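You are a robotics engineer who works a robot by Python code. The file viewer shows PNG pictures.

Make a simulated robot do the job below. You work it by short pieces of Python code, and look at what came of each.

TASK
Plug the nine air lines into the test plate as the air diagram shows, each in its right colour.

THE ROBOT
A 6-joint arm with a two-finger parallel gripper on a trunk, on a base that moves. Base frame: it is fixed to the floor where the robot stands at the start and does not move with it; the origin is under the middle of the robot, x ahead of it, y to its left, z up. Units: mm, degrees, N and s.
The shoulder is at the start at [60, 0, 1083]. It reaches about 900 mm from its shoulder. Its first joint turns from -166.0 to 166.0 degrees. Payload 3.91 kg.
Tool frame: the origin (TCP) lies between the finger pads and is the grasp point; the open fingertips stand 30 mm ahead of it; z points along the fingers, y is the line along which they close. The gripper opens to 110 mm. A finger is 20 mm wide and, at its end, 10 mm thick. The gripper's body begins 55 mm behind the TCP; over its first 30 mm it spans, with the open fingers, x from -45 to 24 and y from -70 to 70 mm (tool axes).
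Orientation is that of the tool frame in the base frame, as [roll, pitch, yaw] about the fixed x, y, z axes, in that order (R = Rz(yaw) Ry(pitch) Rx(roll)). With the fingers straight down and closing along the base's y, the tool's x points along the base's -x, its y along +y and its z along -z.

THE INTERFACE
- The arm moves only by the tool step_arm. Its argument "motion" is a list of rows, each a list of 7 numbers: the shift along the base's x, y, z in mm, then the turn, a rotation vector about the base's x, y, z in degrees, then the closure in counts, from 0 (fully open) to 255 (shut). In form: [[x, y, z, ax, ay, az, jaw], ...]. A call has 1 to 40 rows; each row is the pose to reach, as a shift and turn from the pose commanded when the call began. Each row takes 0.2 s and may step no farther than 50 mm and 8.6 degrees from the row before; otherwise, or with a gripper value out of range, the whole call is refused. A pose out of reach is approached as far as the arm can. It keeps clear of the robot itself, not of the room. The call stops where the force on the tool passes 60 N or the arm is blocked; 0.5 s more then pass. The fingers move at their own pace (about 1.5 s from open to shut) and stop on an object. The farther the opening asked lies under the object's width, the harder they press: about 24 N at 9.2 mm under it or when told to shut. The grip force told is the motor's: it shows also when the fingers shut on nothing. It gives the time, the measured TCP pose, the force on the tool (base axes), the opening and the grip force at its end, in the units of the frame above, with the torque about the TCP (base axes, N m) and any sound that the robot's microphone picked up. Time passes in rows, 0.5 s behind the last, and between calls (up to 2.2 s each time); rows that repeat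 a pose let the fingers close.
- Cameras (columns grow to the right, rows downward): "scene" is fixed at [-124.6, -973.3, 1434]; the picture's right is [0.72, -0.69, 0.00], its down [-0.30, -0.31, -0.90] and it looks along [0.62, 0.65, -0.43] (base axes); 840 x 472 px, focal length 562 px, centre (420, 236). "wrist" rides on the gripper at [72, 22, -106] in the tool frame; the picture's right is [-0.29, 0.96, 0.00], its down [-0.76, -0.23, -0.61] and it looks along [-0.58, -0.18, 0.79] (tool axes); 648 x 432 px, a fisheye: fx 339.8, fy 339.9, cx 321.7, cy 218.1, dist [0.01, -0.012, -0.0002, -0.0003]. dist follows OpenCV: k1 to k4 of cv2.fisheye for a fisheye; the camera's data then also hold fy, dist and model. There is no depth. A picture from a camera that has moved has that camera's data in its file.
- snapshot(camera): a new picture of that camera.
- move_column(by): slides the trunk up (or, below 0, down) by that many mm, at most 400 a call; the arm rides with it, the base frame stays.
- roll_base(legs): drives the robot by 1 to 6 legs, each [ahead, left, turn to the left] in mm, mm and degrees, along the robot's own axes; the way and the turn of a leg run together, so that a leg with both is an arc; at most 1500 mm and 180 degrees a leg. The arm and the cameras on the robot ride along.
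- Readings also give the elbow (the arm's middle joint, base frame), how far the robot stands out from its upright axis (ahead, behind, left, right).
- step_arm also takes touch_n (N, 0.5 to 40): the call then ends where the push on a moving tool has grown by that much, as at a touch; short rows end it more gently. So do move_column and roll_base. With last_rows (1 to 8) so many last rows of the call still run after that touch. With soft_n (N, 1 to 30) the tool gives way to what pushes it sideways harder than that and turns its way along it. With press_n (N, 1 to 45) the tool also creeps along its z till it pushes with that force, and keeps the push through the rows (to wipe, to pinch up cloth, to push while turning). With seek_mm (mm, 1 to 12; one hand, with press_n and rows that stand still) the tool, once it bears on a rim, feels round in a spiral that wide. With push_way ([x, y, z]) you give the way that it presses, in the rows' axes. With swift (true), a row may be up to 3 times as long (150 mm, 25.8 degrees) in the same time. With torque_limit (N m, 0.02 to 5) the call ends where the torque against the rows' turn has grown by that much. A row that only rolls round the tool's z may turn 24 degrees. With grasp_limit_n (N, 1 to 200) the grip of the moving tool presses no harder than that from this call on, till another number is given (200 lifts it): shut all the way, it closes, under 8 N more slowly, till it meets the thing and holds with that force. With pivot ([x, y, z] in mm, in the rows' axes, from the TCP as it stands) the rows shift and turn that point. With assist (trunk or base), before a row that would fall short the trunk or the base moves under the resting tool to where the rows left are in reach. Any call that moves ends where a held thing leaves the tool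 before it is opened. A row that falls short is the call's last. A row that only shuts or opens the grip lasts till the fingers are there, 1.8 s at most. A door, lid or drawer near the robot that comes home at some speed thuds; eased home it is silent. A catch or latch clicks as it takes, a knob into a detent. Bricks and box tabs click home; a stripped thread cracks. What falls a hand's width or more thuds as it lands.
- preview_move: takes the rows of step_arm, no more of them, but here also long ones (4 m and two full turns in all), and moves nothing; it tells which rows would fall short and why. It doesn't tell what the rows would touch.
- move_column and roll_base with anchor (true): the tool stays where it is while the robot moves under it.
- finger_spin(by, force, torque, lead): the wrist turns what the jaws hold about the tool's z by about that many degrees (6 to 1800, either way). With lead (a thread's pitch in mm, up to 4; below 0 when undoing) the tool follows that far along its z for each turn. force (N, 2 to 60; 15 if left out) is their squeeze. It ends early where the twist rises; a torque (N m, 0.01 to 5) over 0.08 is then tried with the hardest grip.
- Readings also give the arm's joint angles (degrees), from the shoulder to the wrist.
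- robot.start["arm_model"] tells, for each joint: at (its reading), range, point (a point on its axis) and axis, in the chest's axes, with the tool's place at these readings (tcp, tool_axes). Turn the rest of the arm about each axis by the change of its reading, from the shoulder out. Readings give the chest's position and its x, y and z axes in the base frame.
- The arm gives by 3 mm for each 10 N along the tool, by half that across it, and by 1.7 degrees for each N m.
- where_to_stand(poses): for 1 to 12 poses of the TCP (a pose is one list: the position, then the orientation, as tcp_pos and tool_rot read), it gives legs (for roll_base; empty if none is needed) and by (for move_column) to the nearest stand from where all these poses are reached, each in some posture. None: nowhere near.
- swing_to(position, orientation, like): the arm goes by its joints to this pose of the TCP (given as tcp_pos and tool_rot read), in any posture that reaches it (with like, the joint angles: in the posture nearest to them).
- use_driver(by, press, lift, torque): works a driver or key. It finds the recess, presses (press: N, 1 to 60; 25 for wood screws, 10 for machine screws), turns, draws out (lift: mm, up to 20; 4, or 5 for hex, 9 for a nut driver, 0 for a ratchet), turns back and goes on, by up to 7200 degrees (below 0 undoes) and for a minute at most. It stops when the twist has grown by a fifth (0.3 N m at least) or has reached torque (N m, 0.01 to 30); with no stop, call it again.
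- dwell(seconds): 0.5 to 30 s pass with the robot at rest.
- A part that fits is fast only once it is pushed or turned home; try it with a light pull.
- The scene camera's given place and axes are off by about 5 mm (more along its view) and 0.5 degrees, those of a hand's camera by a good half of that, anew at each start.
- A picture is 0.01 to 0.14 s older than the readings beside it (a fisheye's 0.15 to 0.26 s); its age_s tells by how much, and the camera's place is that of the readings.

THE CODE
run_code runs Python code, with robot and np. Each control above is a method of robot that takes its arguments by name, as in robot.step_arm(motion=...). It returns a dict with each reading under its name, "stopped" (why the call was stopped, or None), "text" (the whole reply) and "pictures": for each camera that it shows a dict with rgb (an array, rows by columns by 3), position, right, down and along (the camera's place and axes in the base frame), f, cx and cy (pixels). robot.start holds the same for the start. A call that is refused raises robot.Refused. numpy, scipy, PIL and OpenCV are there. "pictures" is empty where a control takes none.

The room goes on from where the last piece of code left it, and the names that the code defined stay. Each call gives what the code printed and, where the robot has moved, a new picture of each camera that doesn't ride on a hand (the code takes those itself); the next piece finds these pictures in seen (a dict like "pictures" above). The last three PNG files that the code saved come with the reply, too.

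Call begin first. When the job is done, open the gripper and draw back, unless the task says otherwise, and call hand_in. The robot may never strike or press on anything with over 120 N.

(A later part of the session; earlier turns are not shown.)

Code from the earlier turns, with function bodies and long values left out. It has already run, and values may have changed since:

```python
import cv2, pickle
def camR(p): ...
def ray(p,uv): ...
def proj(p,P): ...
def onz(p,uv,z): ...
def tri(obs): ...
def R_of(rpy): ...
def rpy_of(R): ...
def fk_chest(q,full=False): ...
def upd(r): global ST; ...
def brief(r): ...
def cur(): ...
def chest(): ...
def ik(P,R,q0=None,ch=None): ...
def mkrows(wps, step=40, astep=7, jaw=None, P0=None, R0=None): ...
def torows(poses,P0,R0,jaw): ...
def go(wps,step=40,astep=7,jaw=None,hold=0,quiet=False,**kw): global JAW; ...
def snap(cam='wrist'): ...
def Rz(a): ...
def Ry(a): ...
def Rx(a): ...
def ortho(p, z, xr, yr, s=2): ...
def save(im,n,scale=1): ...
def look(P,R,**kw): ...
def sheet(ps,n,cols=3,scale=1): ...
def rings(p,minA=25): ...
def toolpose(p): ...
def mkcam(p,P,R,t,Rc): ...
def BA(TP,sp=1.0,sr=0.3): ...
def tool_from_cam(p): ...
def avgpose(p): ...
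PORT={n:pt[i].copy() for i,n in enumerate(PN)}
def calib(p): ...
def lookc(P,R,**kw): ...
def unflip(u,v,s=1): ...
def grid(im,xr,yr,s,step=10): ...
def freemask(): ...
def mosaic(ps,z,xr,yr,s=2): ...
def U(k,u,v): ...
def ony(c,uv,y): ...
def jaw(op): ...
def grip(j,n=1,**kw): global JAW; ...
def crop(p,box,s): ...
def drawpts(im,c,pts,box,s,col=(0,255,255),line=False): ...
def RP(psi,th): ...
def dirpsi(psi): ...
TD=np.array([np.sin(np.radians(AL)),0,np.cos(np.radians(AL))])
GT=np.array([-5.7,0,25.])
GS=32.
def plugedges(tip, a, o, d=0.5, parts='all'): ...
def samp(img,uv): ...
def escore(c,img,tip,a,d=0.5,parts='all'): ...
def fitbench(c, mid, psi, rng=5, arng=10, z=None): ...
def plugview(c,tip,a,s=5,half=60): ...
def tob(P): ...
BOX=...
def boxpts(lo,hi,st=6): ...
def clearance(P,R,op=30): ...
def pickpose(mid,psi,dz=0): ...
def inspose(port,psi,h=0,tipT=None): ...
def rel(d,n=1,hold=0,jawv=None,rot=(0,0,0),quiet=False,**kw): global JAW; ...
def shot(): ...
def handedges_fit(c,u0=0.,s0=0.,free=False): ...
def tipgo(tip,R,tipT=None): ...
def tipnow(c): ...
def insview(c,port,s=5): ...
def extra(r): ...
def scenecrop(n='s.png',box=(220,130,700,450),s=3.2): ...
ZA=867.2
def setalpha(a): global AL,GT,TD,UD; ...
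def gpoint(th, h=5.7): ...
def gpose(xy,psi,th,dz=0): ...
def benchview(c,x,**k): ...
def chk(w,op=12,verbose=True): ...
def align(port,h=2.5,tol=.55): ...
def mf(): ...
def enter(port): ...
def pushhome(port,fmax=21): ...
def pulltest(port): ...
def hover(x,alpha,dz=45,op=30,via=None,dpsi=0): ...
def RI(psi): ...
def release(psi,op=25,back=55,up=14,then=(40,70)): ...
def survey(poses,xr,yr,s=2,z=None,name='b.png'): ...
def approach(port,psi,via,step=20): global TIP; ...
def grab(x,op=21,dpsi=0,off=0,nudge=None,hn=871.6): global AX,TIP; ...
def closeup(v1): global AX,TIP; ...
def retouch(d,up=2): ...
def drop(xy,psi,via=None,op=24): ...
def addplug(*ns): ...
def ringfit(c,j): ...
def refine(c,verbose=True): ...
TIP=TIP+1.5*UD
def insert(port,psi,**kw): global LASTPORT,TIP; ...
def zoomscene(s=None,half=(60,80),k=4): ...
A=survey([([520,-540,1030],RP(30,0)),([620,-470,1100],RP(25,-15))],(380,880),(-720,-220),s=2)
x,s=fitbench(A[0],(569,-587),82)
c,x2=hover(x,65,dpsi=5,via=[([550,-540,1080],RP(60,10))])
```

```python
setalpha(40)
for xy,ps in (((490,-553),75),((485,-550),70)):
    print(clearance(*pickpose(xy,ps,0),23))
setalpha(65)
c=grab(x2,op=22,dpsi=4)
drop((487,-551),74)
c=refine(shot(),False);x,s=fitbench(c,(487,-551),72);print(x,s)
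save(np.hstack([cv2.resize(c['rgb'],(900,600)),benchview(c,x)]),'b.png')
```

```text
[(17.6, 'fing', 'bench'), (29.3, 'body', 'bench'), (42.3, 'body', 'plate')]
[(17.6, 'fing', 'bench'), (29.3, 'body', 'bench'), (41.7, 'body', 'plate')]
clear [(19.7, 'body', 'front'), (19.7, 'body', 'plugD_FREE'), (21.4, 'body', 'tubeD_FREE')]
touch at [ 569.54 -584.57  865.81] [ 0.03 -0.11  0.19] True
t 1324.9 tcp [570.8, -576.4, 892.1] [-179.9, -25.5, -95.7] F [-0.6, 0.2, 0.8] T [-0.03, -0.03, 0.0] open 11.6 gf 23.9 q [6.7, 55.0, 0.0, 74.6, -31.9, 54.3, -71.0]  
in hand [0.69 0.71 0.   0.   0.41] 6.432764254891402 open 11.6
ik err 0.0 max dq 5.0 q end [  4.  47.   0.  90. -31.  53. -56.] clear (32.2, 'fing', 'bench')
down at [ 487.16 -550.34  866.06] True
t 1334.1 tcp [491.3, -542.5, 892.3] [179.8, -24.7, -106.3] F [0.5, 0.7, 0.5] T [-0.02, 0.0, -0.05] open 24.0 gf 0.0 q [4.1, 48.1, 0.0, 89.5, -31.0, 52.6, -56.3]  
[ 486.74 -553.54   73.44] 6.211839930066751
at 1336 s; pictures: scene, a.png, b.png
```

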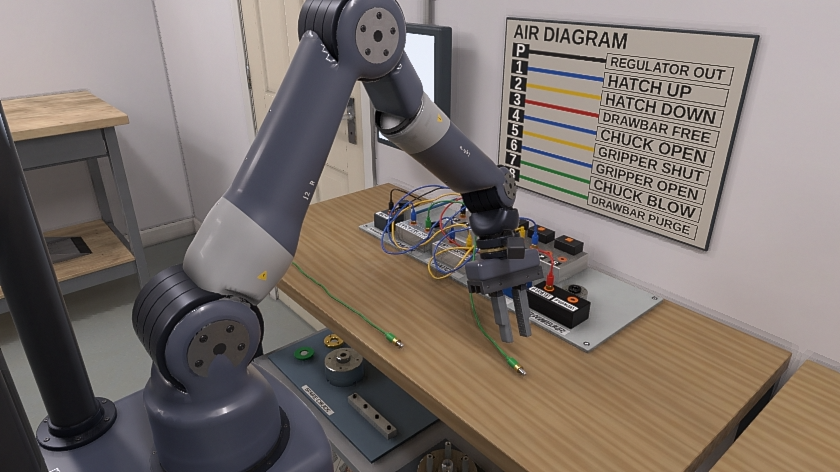

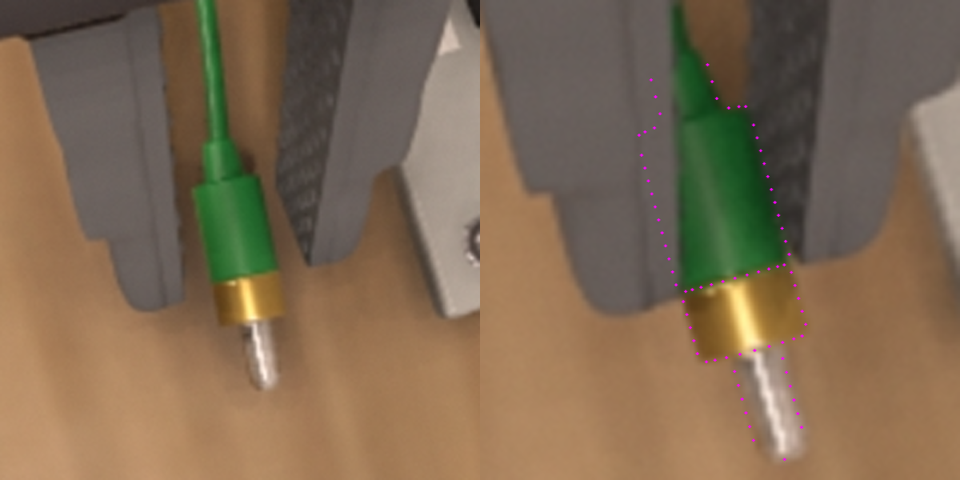

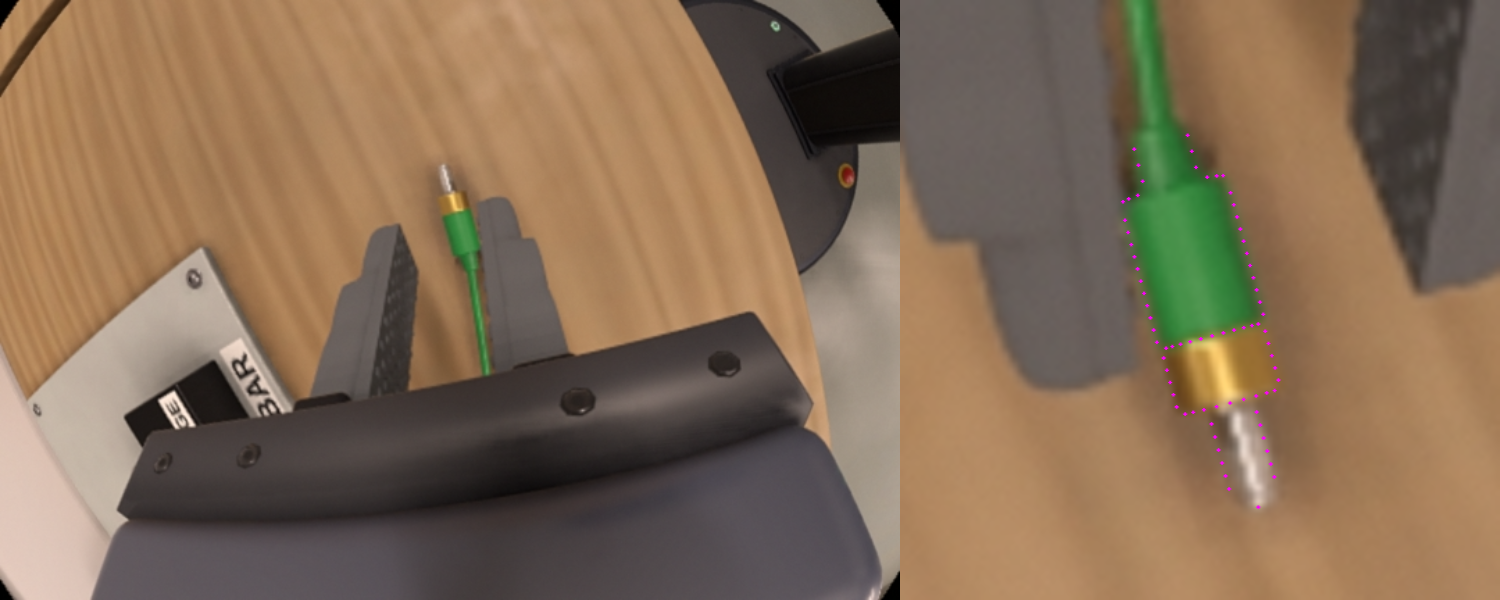

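```python
c,x2=hover(x,40)
c=grab(x2,op=22)
print(TIP)
```

```text
ik err 0.0 max dq 4.0 q end [ -5.  52.   0.  85. -48.  74. -41.] clear (62.6, 'fing', 'bench')
hover fit [ 487.11 -553.21   73.4 ] 5.992545940109365
clear [(17.6, 'fing', 'bench'), (29.3, 'body', 'bench'), (43.0, 'body', 'plate')]
touch at [ 490.41 -551.36  866.02] [-0.62  0.01 -0.19] True
t 1346.1 tcp [493.4, -536.1, 887.3] [-179.7, -50.2, -107.0] F [0.2, -0.2, -0.7] T [0.0, 0.04, 0.01] open 11.4 gf 23.7 q [-5.1, 58.0, 0.0, 83.4, -48.8, 71.2, -37.4]  
in hand [0.82 0.8  0.   0.   0.07] 6.694646369526598 open 11.4
[14.82  0.8  50.71]
at 1348 s; pictures: scene, a.png
```

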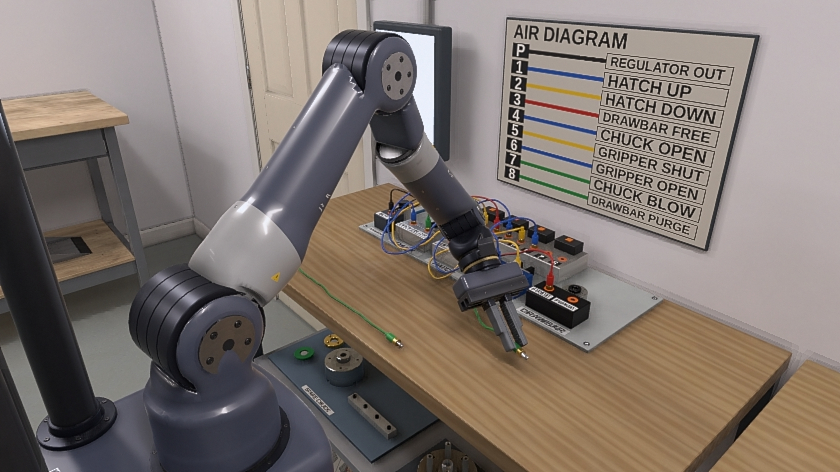

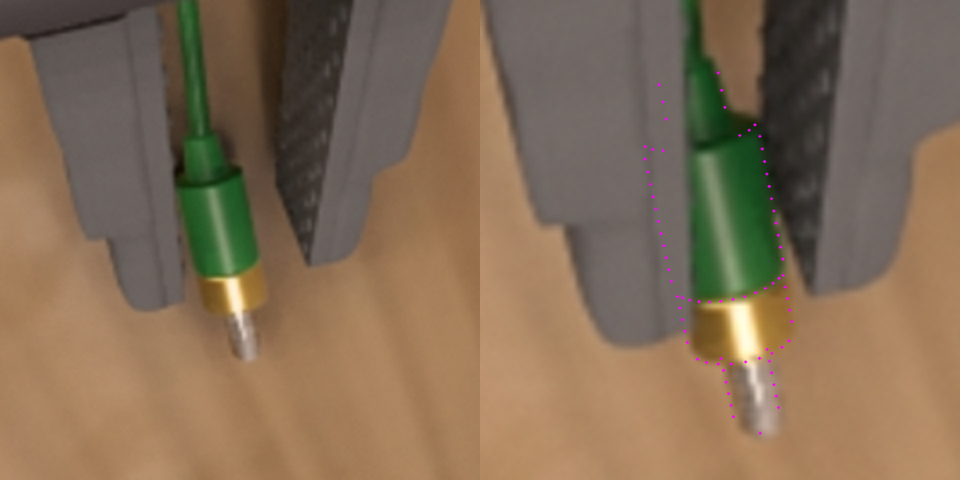

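```python
via=[tipgo([520,-545,980],RP(75,38)),tipgo([600,-520,1050],RP(70,5)),tipgo([700,-480,1060],RP(63,-30)),tipgo(PORT['7']+[-10,-15,110],RI(63))]
print(chk(via))
go(via,step=20,astep=5,hold=2)
save(shot()['rgb'],'a.png',1.3)
scenecrop(box=(330,110,700,420),s=3);
```

```text
ik err 0.0 max dq 6.0 q end [ 11.  68.   0.  22.  39.  80. -78.] clear (43.2, 'body', 'board')
True
t 1354.0 tcp [772.8, -442.1, 1061.1] [180.0, 40.1, -116.8] F [0.1, 0.3, -0.6] T [-0.02, 0.0, -0.01] open 11.4 gf 24.6 q [11.5, 68.3, 0.0, 21.1, 39.0, 80.5, -77.7]
at 1355 s; pictures: scene, a.png, s.png
```

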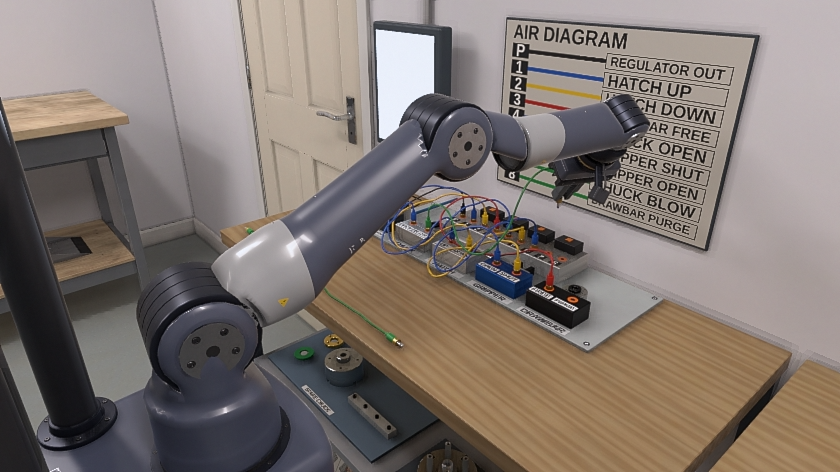

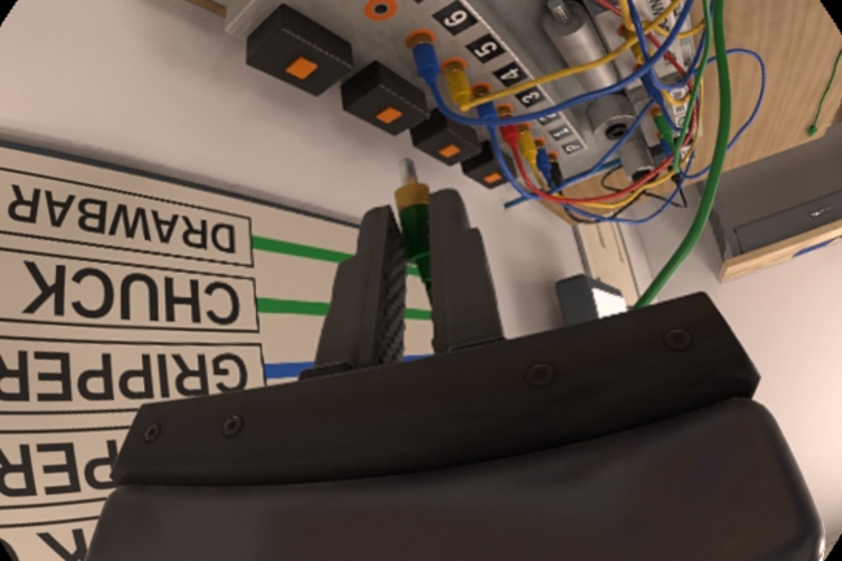

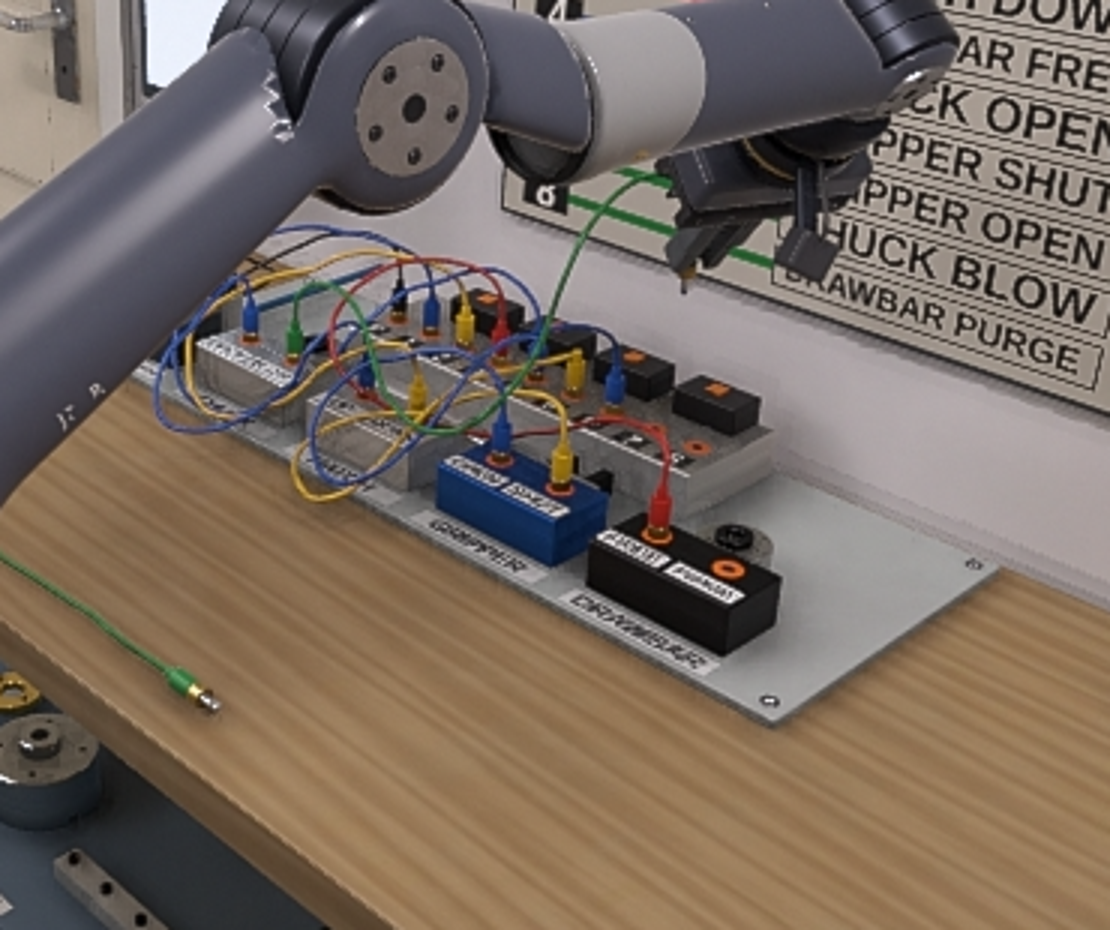

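```python
c=approach('7',62,[tipgo(PORT['7']+[-3,-4,50],RI(62))],step=12)
save(np.hstack([cv2.resize(c['rgb'],(900,600)),cv2.resize(insview(c,'7',3),(600,600))]),'a.png')
scenecrop(box=(330,110,700,420),s=3);
```

```text
ik err 0.0 max dq 3.0 q end [ 10.  74.   0.  27.  40.  70. -83.] clear (26.9, 'cam', 'tubeD_FREE')
rings ['7', '8'] dpose [-0.   -0.52 -0.38  0.    0.   -0.01] res 0.09
over 7 [-1.28  0.79 13.74] hand [0.85 0.39 0.   0.   1.56] 5.755789152739909 F [ 0.09  0.6  -0.33]
at 1358 s; pictures: scene, a.png, s.png
```

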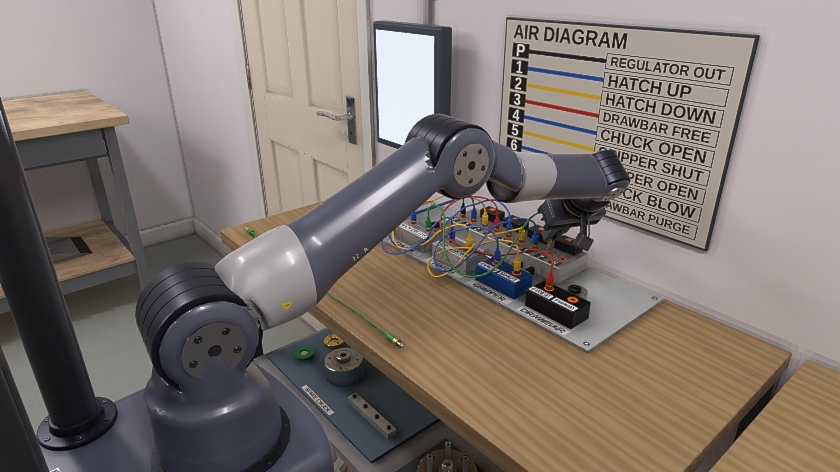

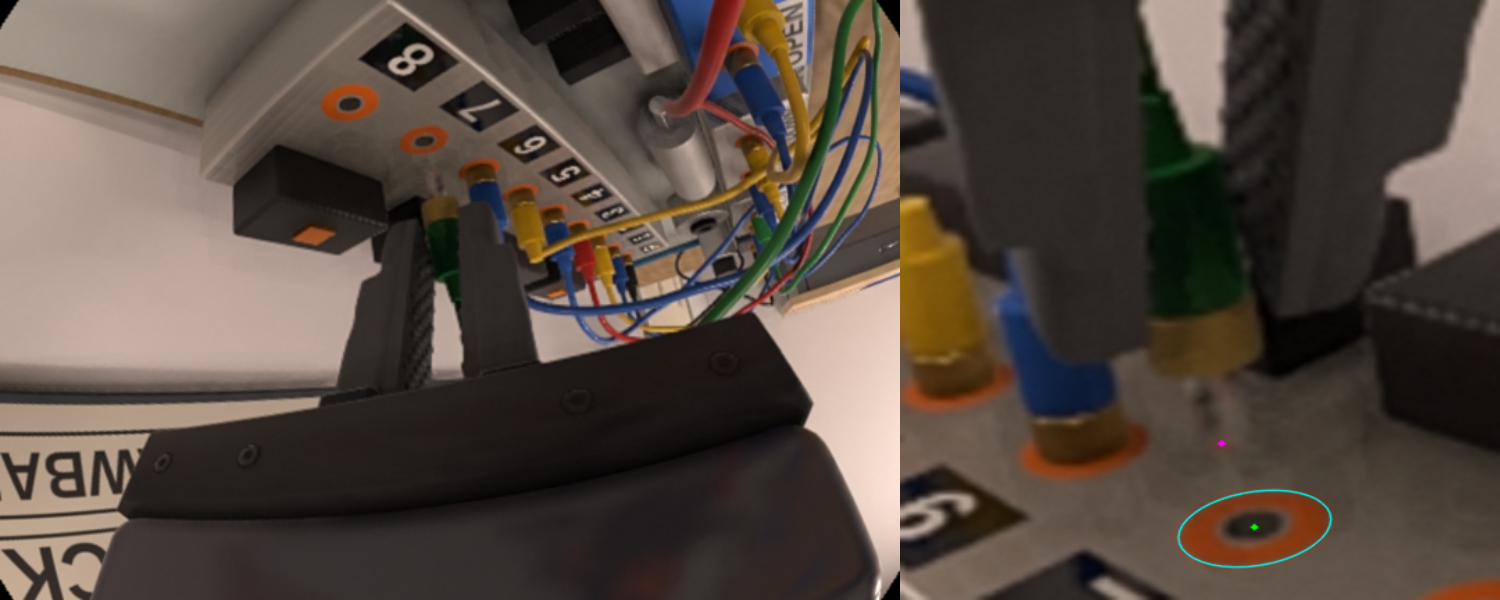

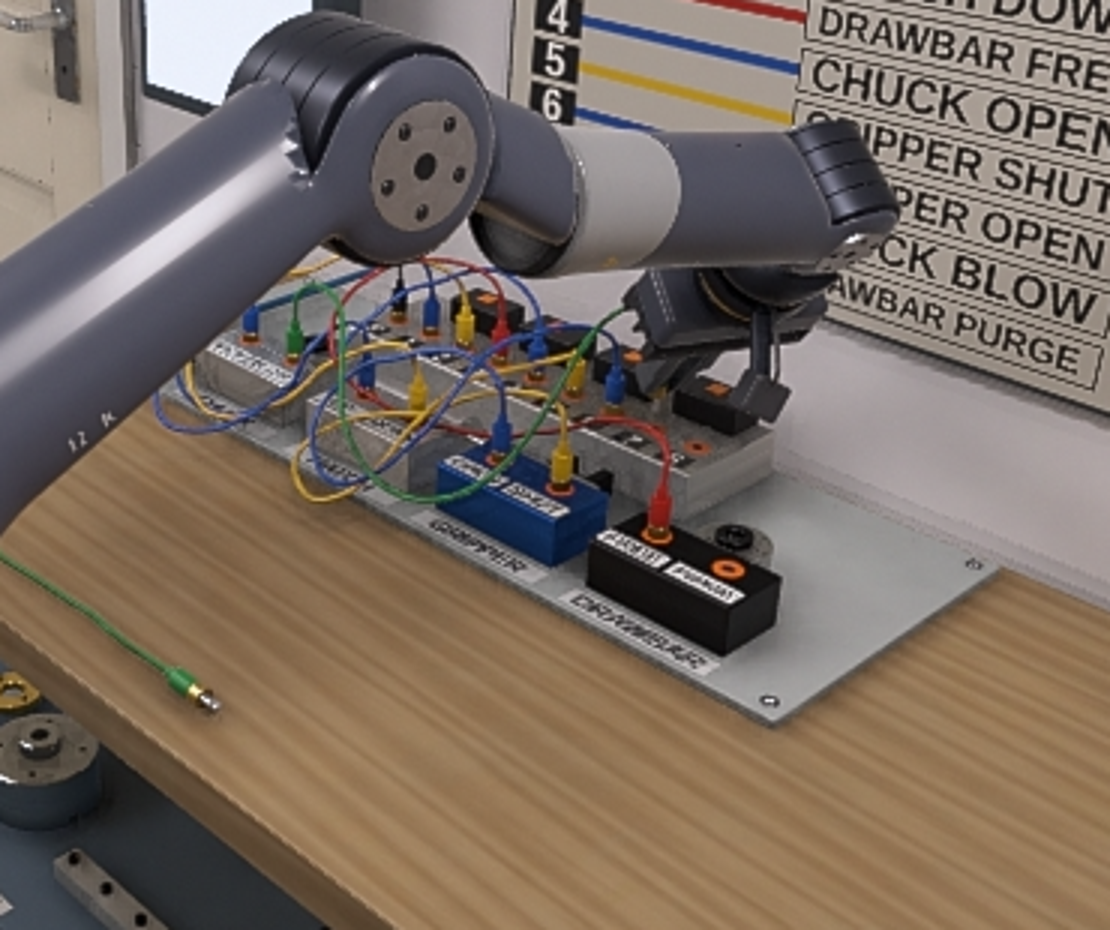

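```python
TIP[1]=0.7
insert('7',62,op=22,back=26,up=30,then=(25,85))
scenecrop(box=(330,110,700,420),s=3);
```

```text
aligned [0.32 0.35 1.82] F [-0.3, 0.5, -0.6]
t 1362.9 tcp [779.1, -425.2, 946.9] [-179.8, 40.1, -118.0] F [1.6, 0.5, -2.4] T [-0.06, -0.03, -0.01] open 11.4 gf 24.3 q [9.9, 74.4, 0.0, 28.3, 41.0, 68.3, -84.4] STOP stopped in row 12: the force on the tool changed by as much as was asked; the commanded pose now lies on the row's line, as far along as the tool got
entered [-0.03  0.07 -5.49] [ 1.2  -0.13 -3.23]
   [ -0.72  -0.68 -11.2 ] [-2.49 -0.78  9.89] ['heard: snap']
pushed [ -0.3   -0.44 -12.53] [-4.93  0.17 14.07] snap
pull [ -0.05  -0.16 -12.67] [-1.33 -0.34 -7.07]
t 1378.2 tcp [780.0, -426.2, 939.7] [179.9, 39.9, -118.1] F [-0.9, -0.2, 0.1] T [0.01, 0.01, 0.01] open 21.8 gf 0.1 q [9.9, 75.4, 0.0, 27.4, 40.8, 68.5, -84.3]
at 1385 s; pictures: scene, a.png, s.png
```

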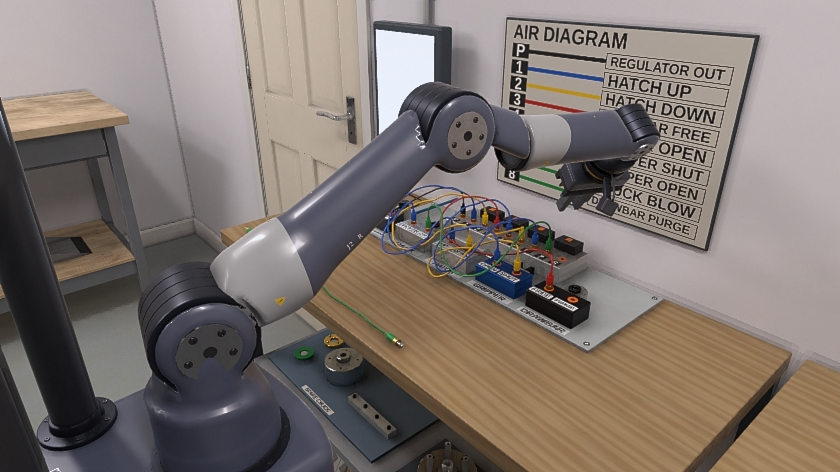

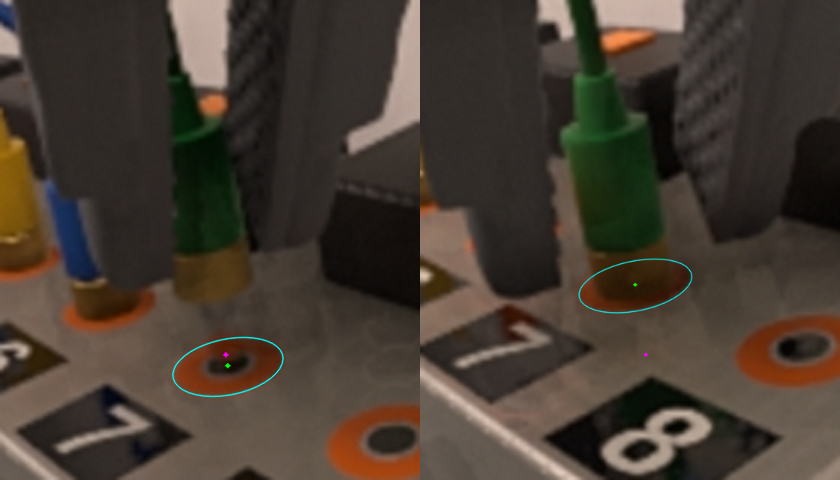

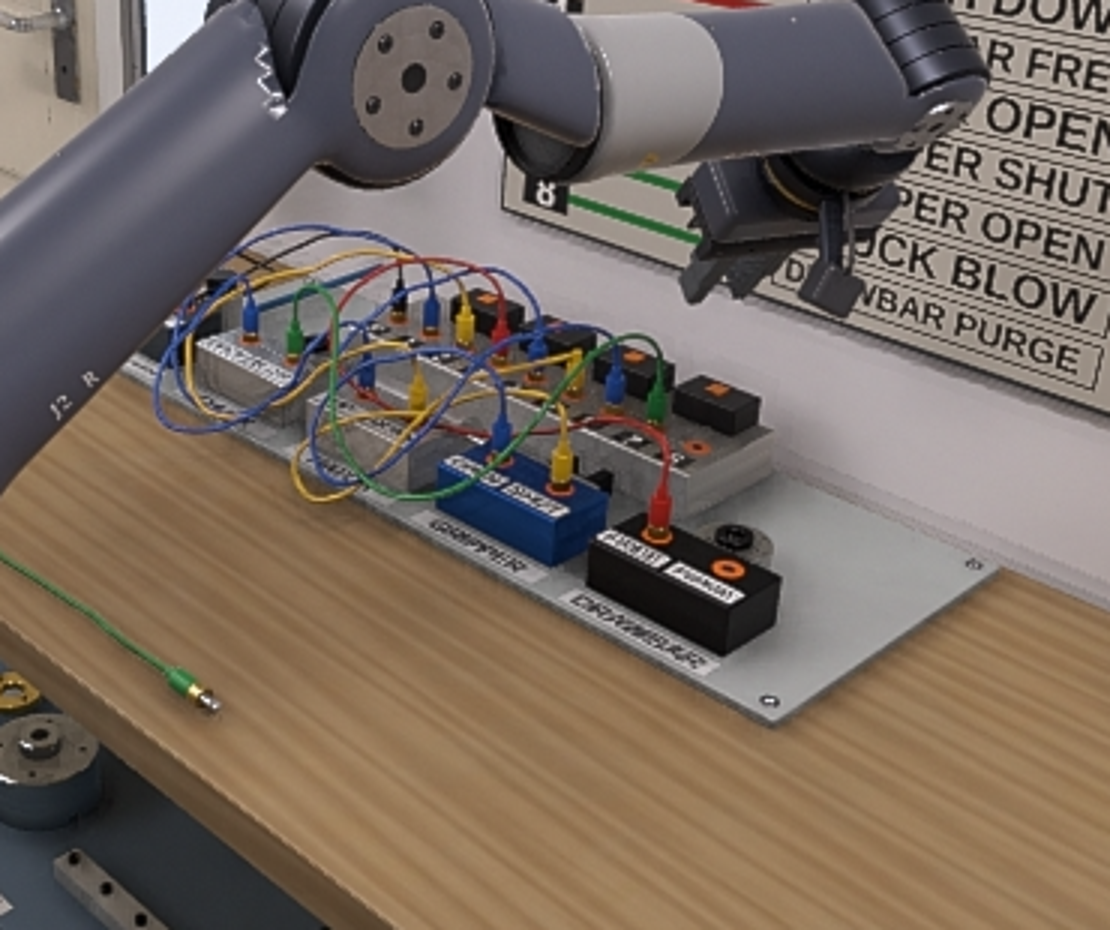

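```python
w=[([640,-480,1130],RP(50,-15)),([450,-420,1080],RP(50,0))];print(chk(w));go(w,step=30,astep=6,hold=1)
c,x2=hover(np.array([393,-372,87.]),40,via=[([410,-370,1030],RP(70,25))])
save(np.hstack([cv2.resize(c['rgb'],(900,600)),benchview(c,x2)]),'a.png');print(BOX['bench'])
```

```text
ik err 0.0 max dq 7.0 q end [ -1.  18.   0.  93.  -0.  68. -49.] clear (77.8, 'body', 'board')
True
t 1387.8 tcp [449.0, -417.5, 1077.6] [-179.8, 0.3, -129.8] F [-0.6, -0.3, -0.5] T [0.0, -0.03, 0.0] open 21.8 gf 0.1 q [-1.4, 18.4, 0.0, 93.5, 0.0, 67.7, -48.6]  
ik err 0.0 max dq 4.0 q end [-34.  46.   0.  98. -39.  75. -29.] clear (62.6, 'fing', 'bench')
hover fit [ 392.83 -364.98   78.57] 5.567901602042918
([-435, -560, 800], [110, 560, 860])
at 1393 s; pictures: scene, a.png
```

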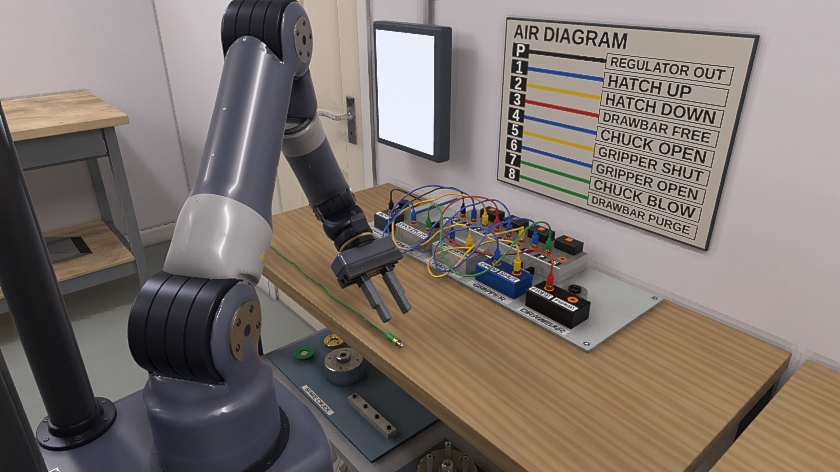

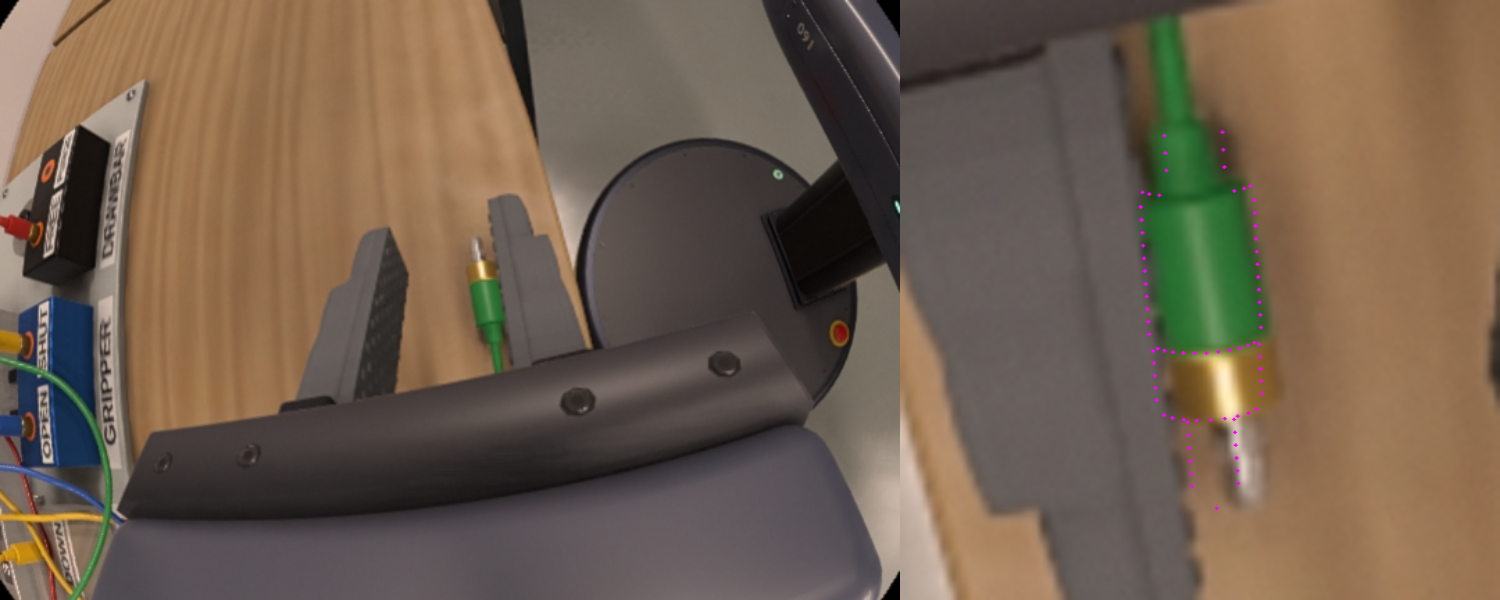

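```python
P,R=pickpose((393.5,-365),86,35);go([(P,R)],step=12,hold=4,quiet=True)
c=refine(shot(),False);x2,s=fitbench(c,(393.5,-365),86,rng=3,arng=0);print(x2,s)
save(np.hstack([cv2.resize(c['rgb'],(900,600)),benchview(c,x2)]),'a.png')
```

```text
[ 392.7  -365.01   85.17] 6.069446200775716
at 1394 s; pictures: scene, a.png
```

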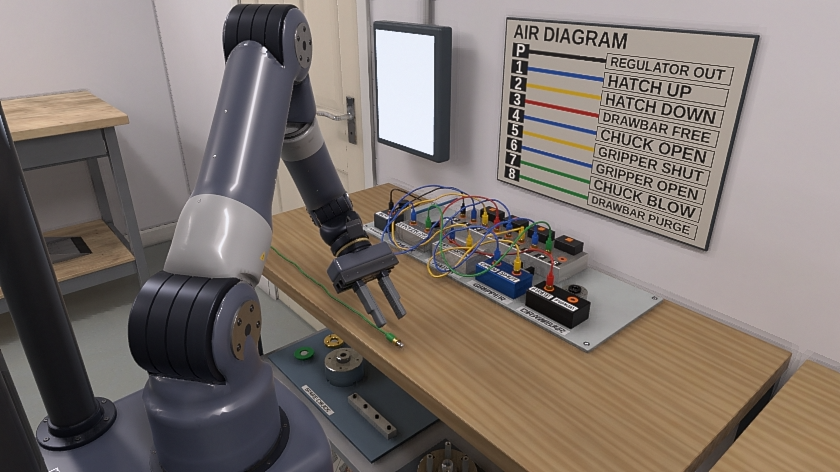

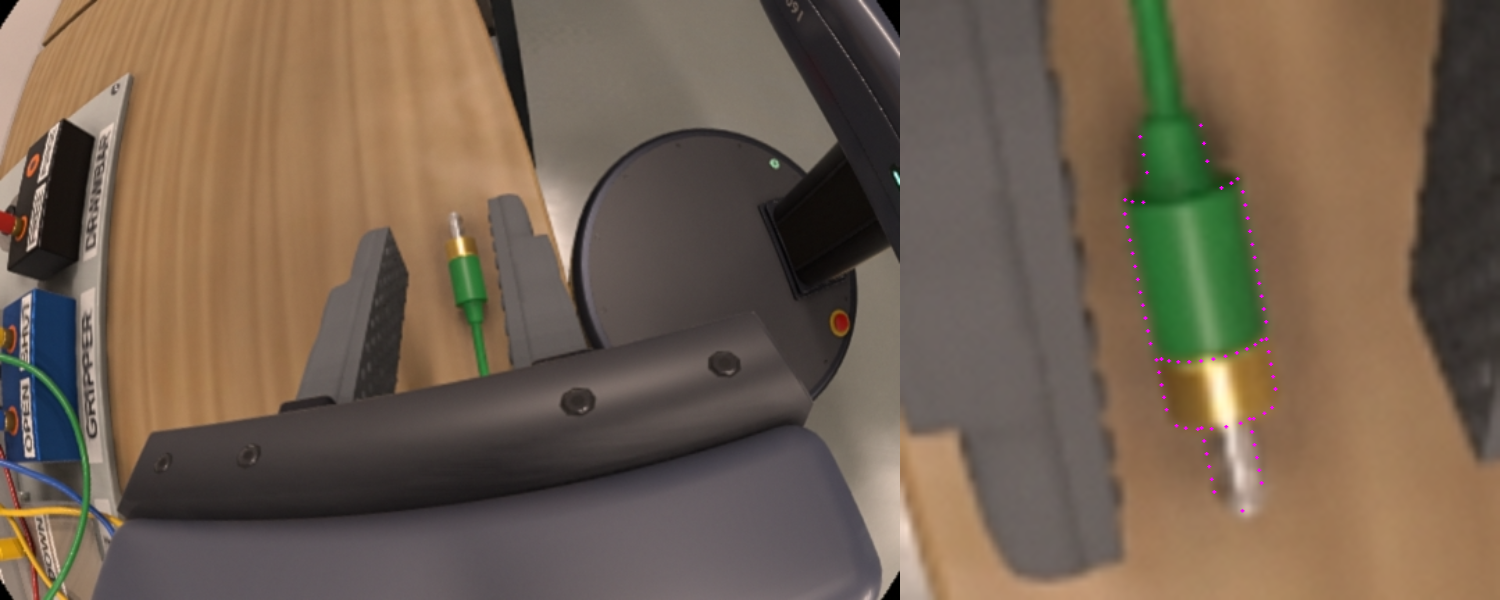

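```python
c=grab(x2,op=22)
via=[tipgo([430,-500,905],RP(90,50)),tipgo([455,-700,930],RP(88,48)),tipgo([460,-850,970],RP(85,42))]
if chk(via):
    go(via,step=22,astep=5,hold=2)
scenecrop(box=(220,150,840,472),s=2);
```

```text
clear [(17.6, 'fing', 'bench'), (29.3, 'body', 'bench'), (46.3, 'upper', 'bench')]
touch at [ 392.27 -362.03  866.66] [ 0.47 -1.18  2.63] True
t 1401.5 tcp [393.2, -346.8, 889.4] [180.0, -49.8, -94.7] F [-0.7, 0.6, 0.7] T [0.0, 0.02, -0.04] open 11.7 gf 24.2 q [-34.2, 53.0, 0.0, 96.2, -38.3, 72.1, -24.8]  
in hand [1.01 0.21 0.   0.   2.98] 6.071329685617157 open 11.7
ik err 0.0 max dq 6.0 q end [ 30.  42.   0.  83. -54.  48. -80.] clear (49.2, 'fing', 'bench')
t 1409.4 tcp [462.5, -805.8, 998.0] [179.8, -42.2, -94.9] F [0.7, 0.2, 0.0] T [-0.03, -0.02, 0.0] open 11.7 gf 24.0 q [30.3, 42.4, 0.0, 83.5, -54.5, 48.5, -79.4]
at 1409 s; pictures: scene, a.png, s.png
```

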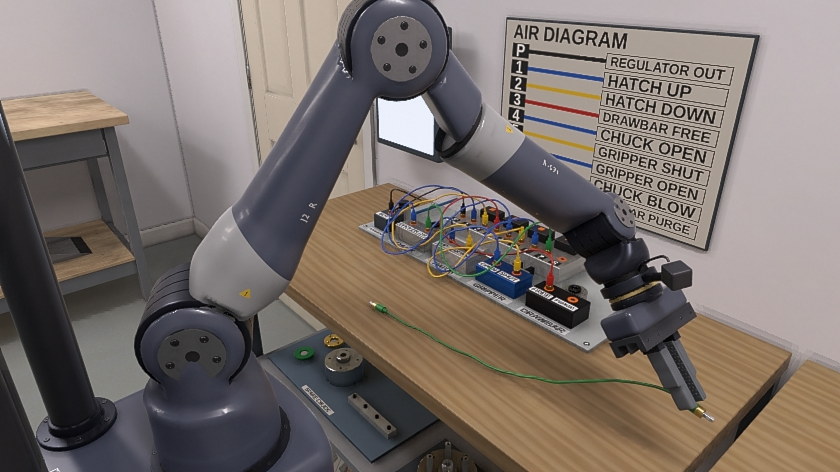

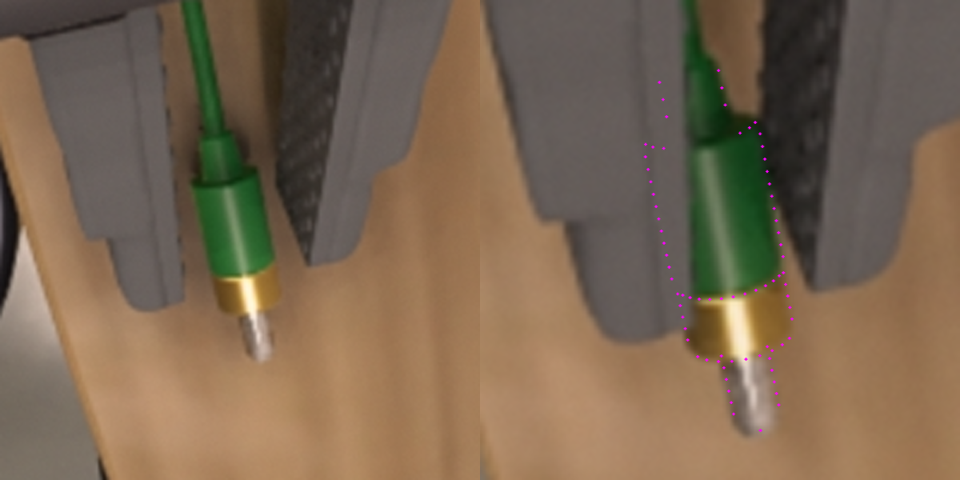

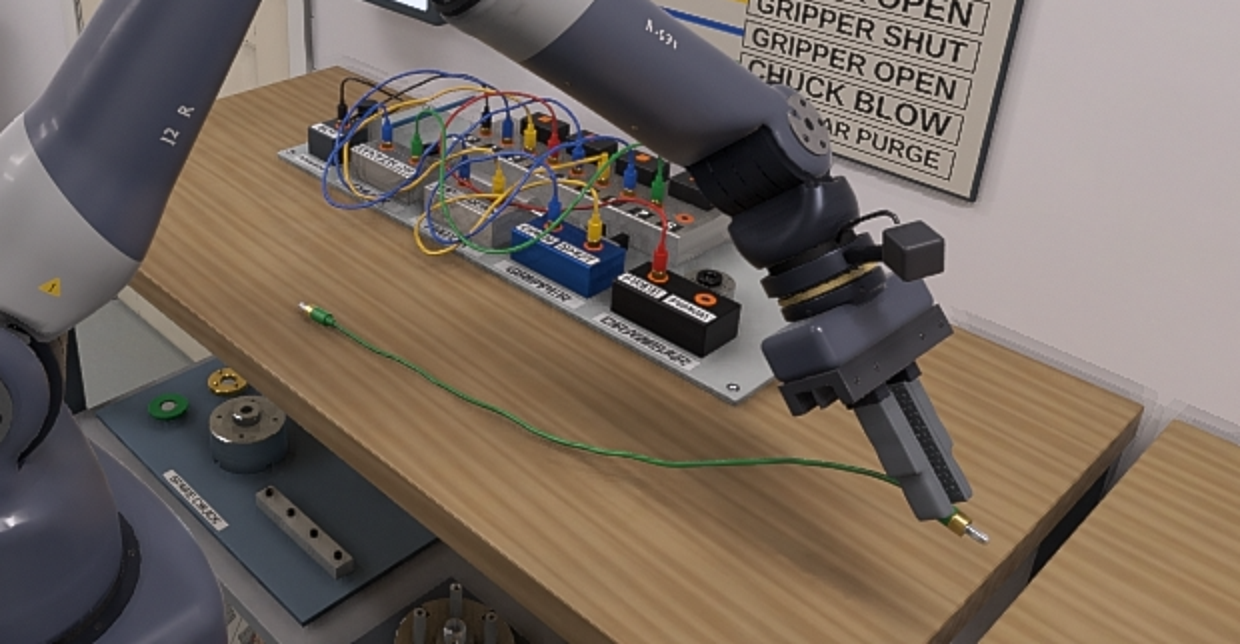

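```python
via=[tipgo([540,-740,1010],RP(85,15)),tipgo([660,-610,1040],RP(75,-20)),tipgo([740,-500,1040],RI(62)),tipgo(PORT['8']+[-8,-10,100],RI(62))]
if chk(via):
    go(via,step=20,astep=5,hold=2)
save(shot()['rgb'],'a.png',1.3)
scenecrop(box=(330,110,700,420),s=3);
```

```text
ik err 0.0 max dq 10.0 q end [ 14.  69.   0.  21.  39.  81. -79.] clear (42.5, 'body', 'board')
t 1415.6 tcp [769.5, -472.2, 1052.5] [179.6, 40.0, -118.4] F [0.6, 0.6, -0.6] T [-0.03, -0.02, -0.01] open 11.7 gf 23.9 q [14.0, 69.4, 0.0, 20.3, 39.2, 81.3, -78.5]
at 1416 s; pictures: scene, a.png, s.png
```

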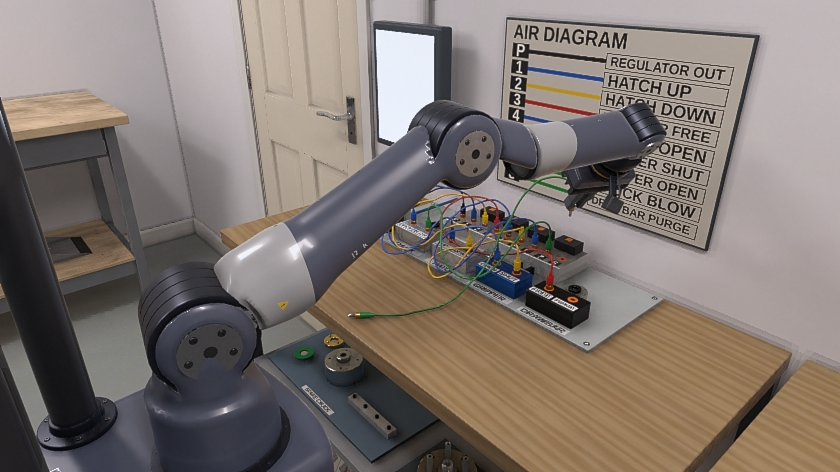

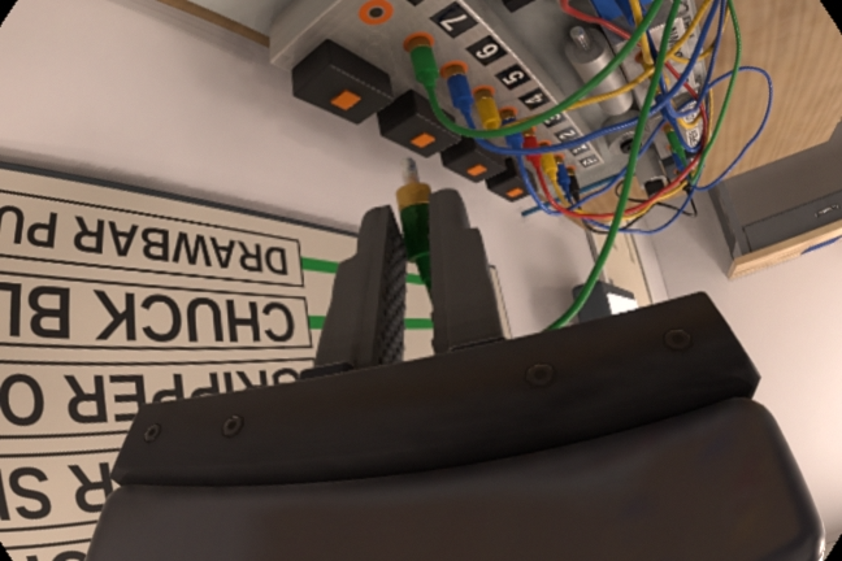

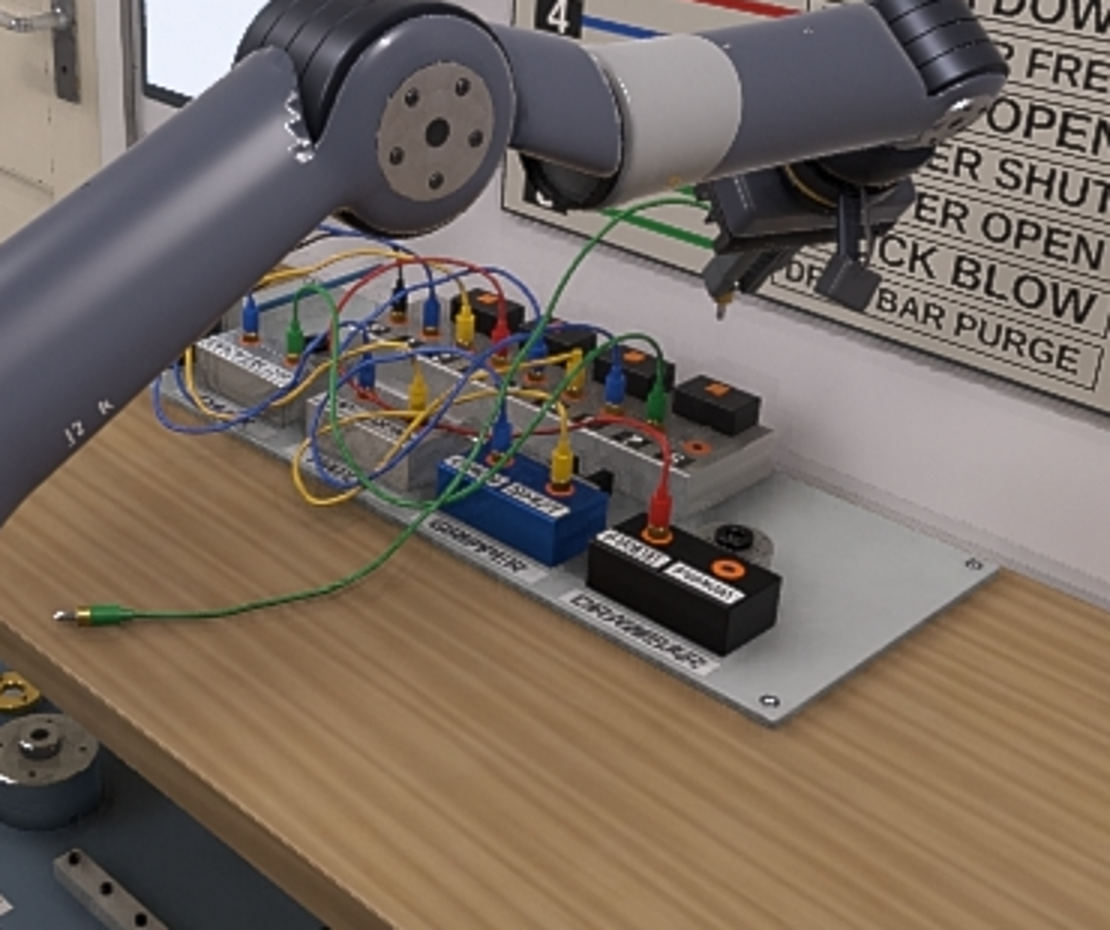

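```python
p=snap('scene')
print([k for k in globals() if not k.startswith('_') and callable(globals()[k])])
def scn(u,v,z=ZA,p=p):
    d=np.array(p['along'])+np.array(p['right'])*(u-p['cx'])/p['f']+np.array(p['down'])*(v-p['cy'])/p['f'];o=np.array(p['position']);return o+d*(z-o[2])/d[2]
print('tip',scn(348.3,315.7),'sleeve',scn(365,315.3),'edge',scn(330,317.3,860),scn(473,420,860), 'old R (392.7,-365)',scn(390,337))
save(p['rgb'][280:360,320:480],'a.png',7)
```

```text
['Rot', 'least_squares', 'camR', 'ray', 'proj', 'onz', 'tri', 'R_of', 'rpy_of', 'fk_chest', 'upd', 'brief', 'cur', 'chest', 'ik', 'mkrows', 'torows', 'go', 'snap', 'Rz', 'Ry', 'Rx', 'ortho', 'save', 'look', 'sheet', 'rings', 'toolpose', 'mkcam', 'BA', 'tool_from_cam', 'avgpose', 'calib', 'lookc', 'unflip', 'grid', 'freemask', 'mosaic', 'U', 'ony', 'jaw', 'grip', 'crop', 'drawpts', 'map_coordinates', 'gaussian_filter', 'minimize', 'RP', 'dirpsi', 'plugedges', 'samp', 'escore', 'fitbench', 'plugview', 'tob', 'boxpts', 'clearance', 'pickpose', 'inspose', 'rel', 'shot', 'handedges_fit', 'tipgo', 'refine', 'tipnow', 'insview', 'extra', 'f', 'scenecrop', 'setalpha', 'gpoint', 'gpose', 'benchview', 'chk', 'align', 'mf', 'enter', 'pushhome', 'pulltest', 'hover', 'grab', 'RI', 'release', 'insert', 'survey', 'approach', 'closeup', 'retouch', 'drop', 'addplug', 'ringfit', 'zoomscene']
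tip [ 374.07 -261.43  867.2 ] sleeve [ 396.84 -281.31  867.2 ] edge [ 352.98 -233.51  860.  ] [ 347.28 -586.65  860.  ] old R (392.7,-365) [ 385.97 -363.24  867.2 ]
at 1416 s; pictures: a.png
```

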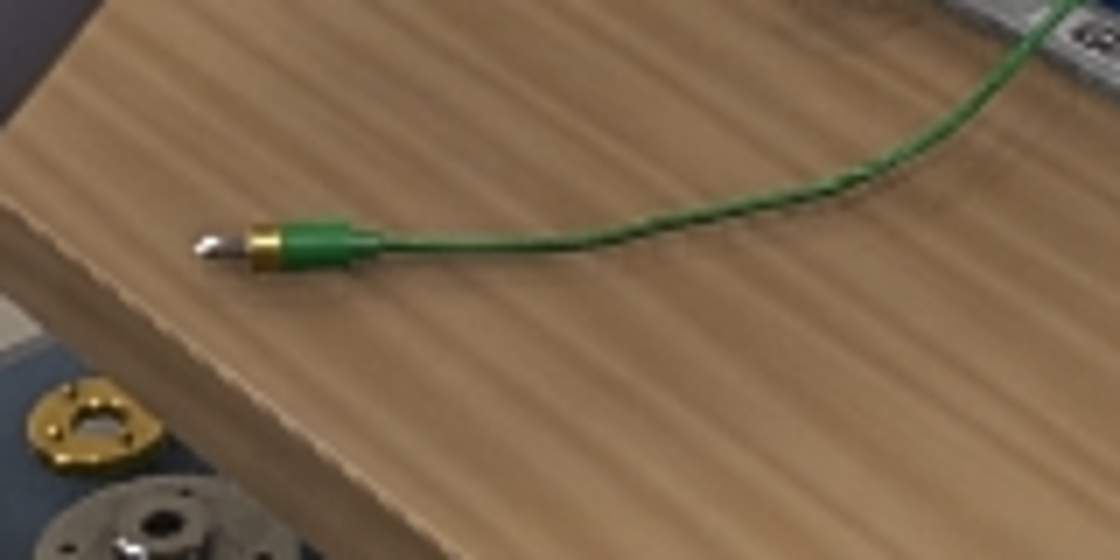

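```python
ims=[]
for d in ([-4,-6,70],[-2,-3,40]):
    w=[tipgo(PORT['8']+d,RI(62))];chk(w);go(w,step=10,hold=3,quiet=True)
    p=snap('scene');ims.append(cv2.resize(p['rgb'][180:360,320:600],None,fx=4,fy=4,interpolation=cv2.INTER_CUBIC))
save(np.vstack(ims),'a.png')
```

```text
ik err 0.0 max dq 2.0 q end [ 13.  71.   0.  23.  39.  78. -81.] clear (38.7, 'body', 'board')
ik err 0.0 max dq 4.0 q end [ 13.  73.   0.  24.  40.  75. -83.] clear (36.9, 'body', 'board')
at 1419 s; pictures: scene, a.png
```

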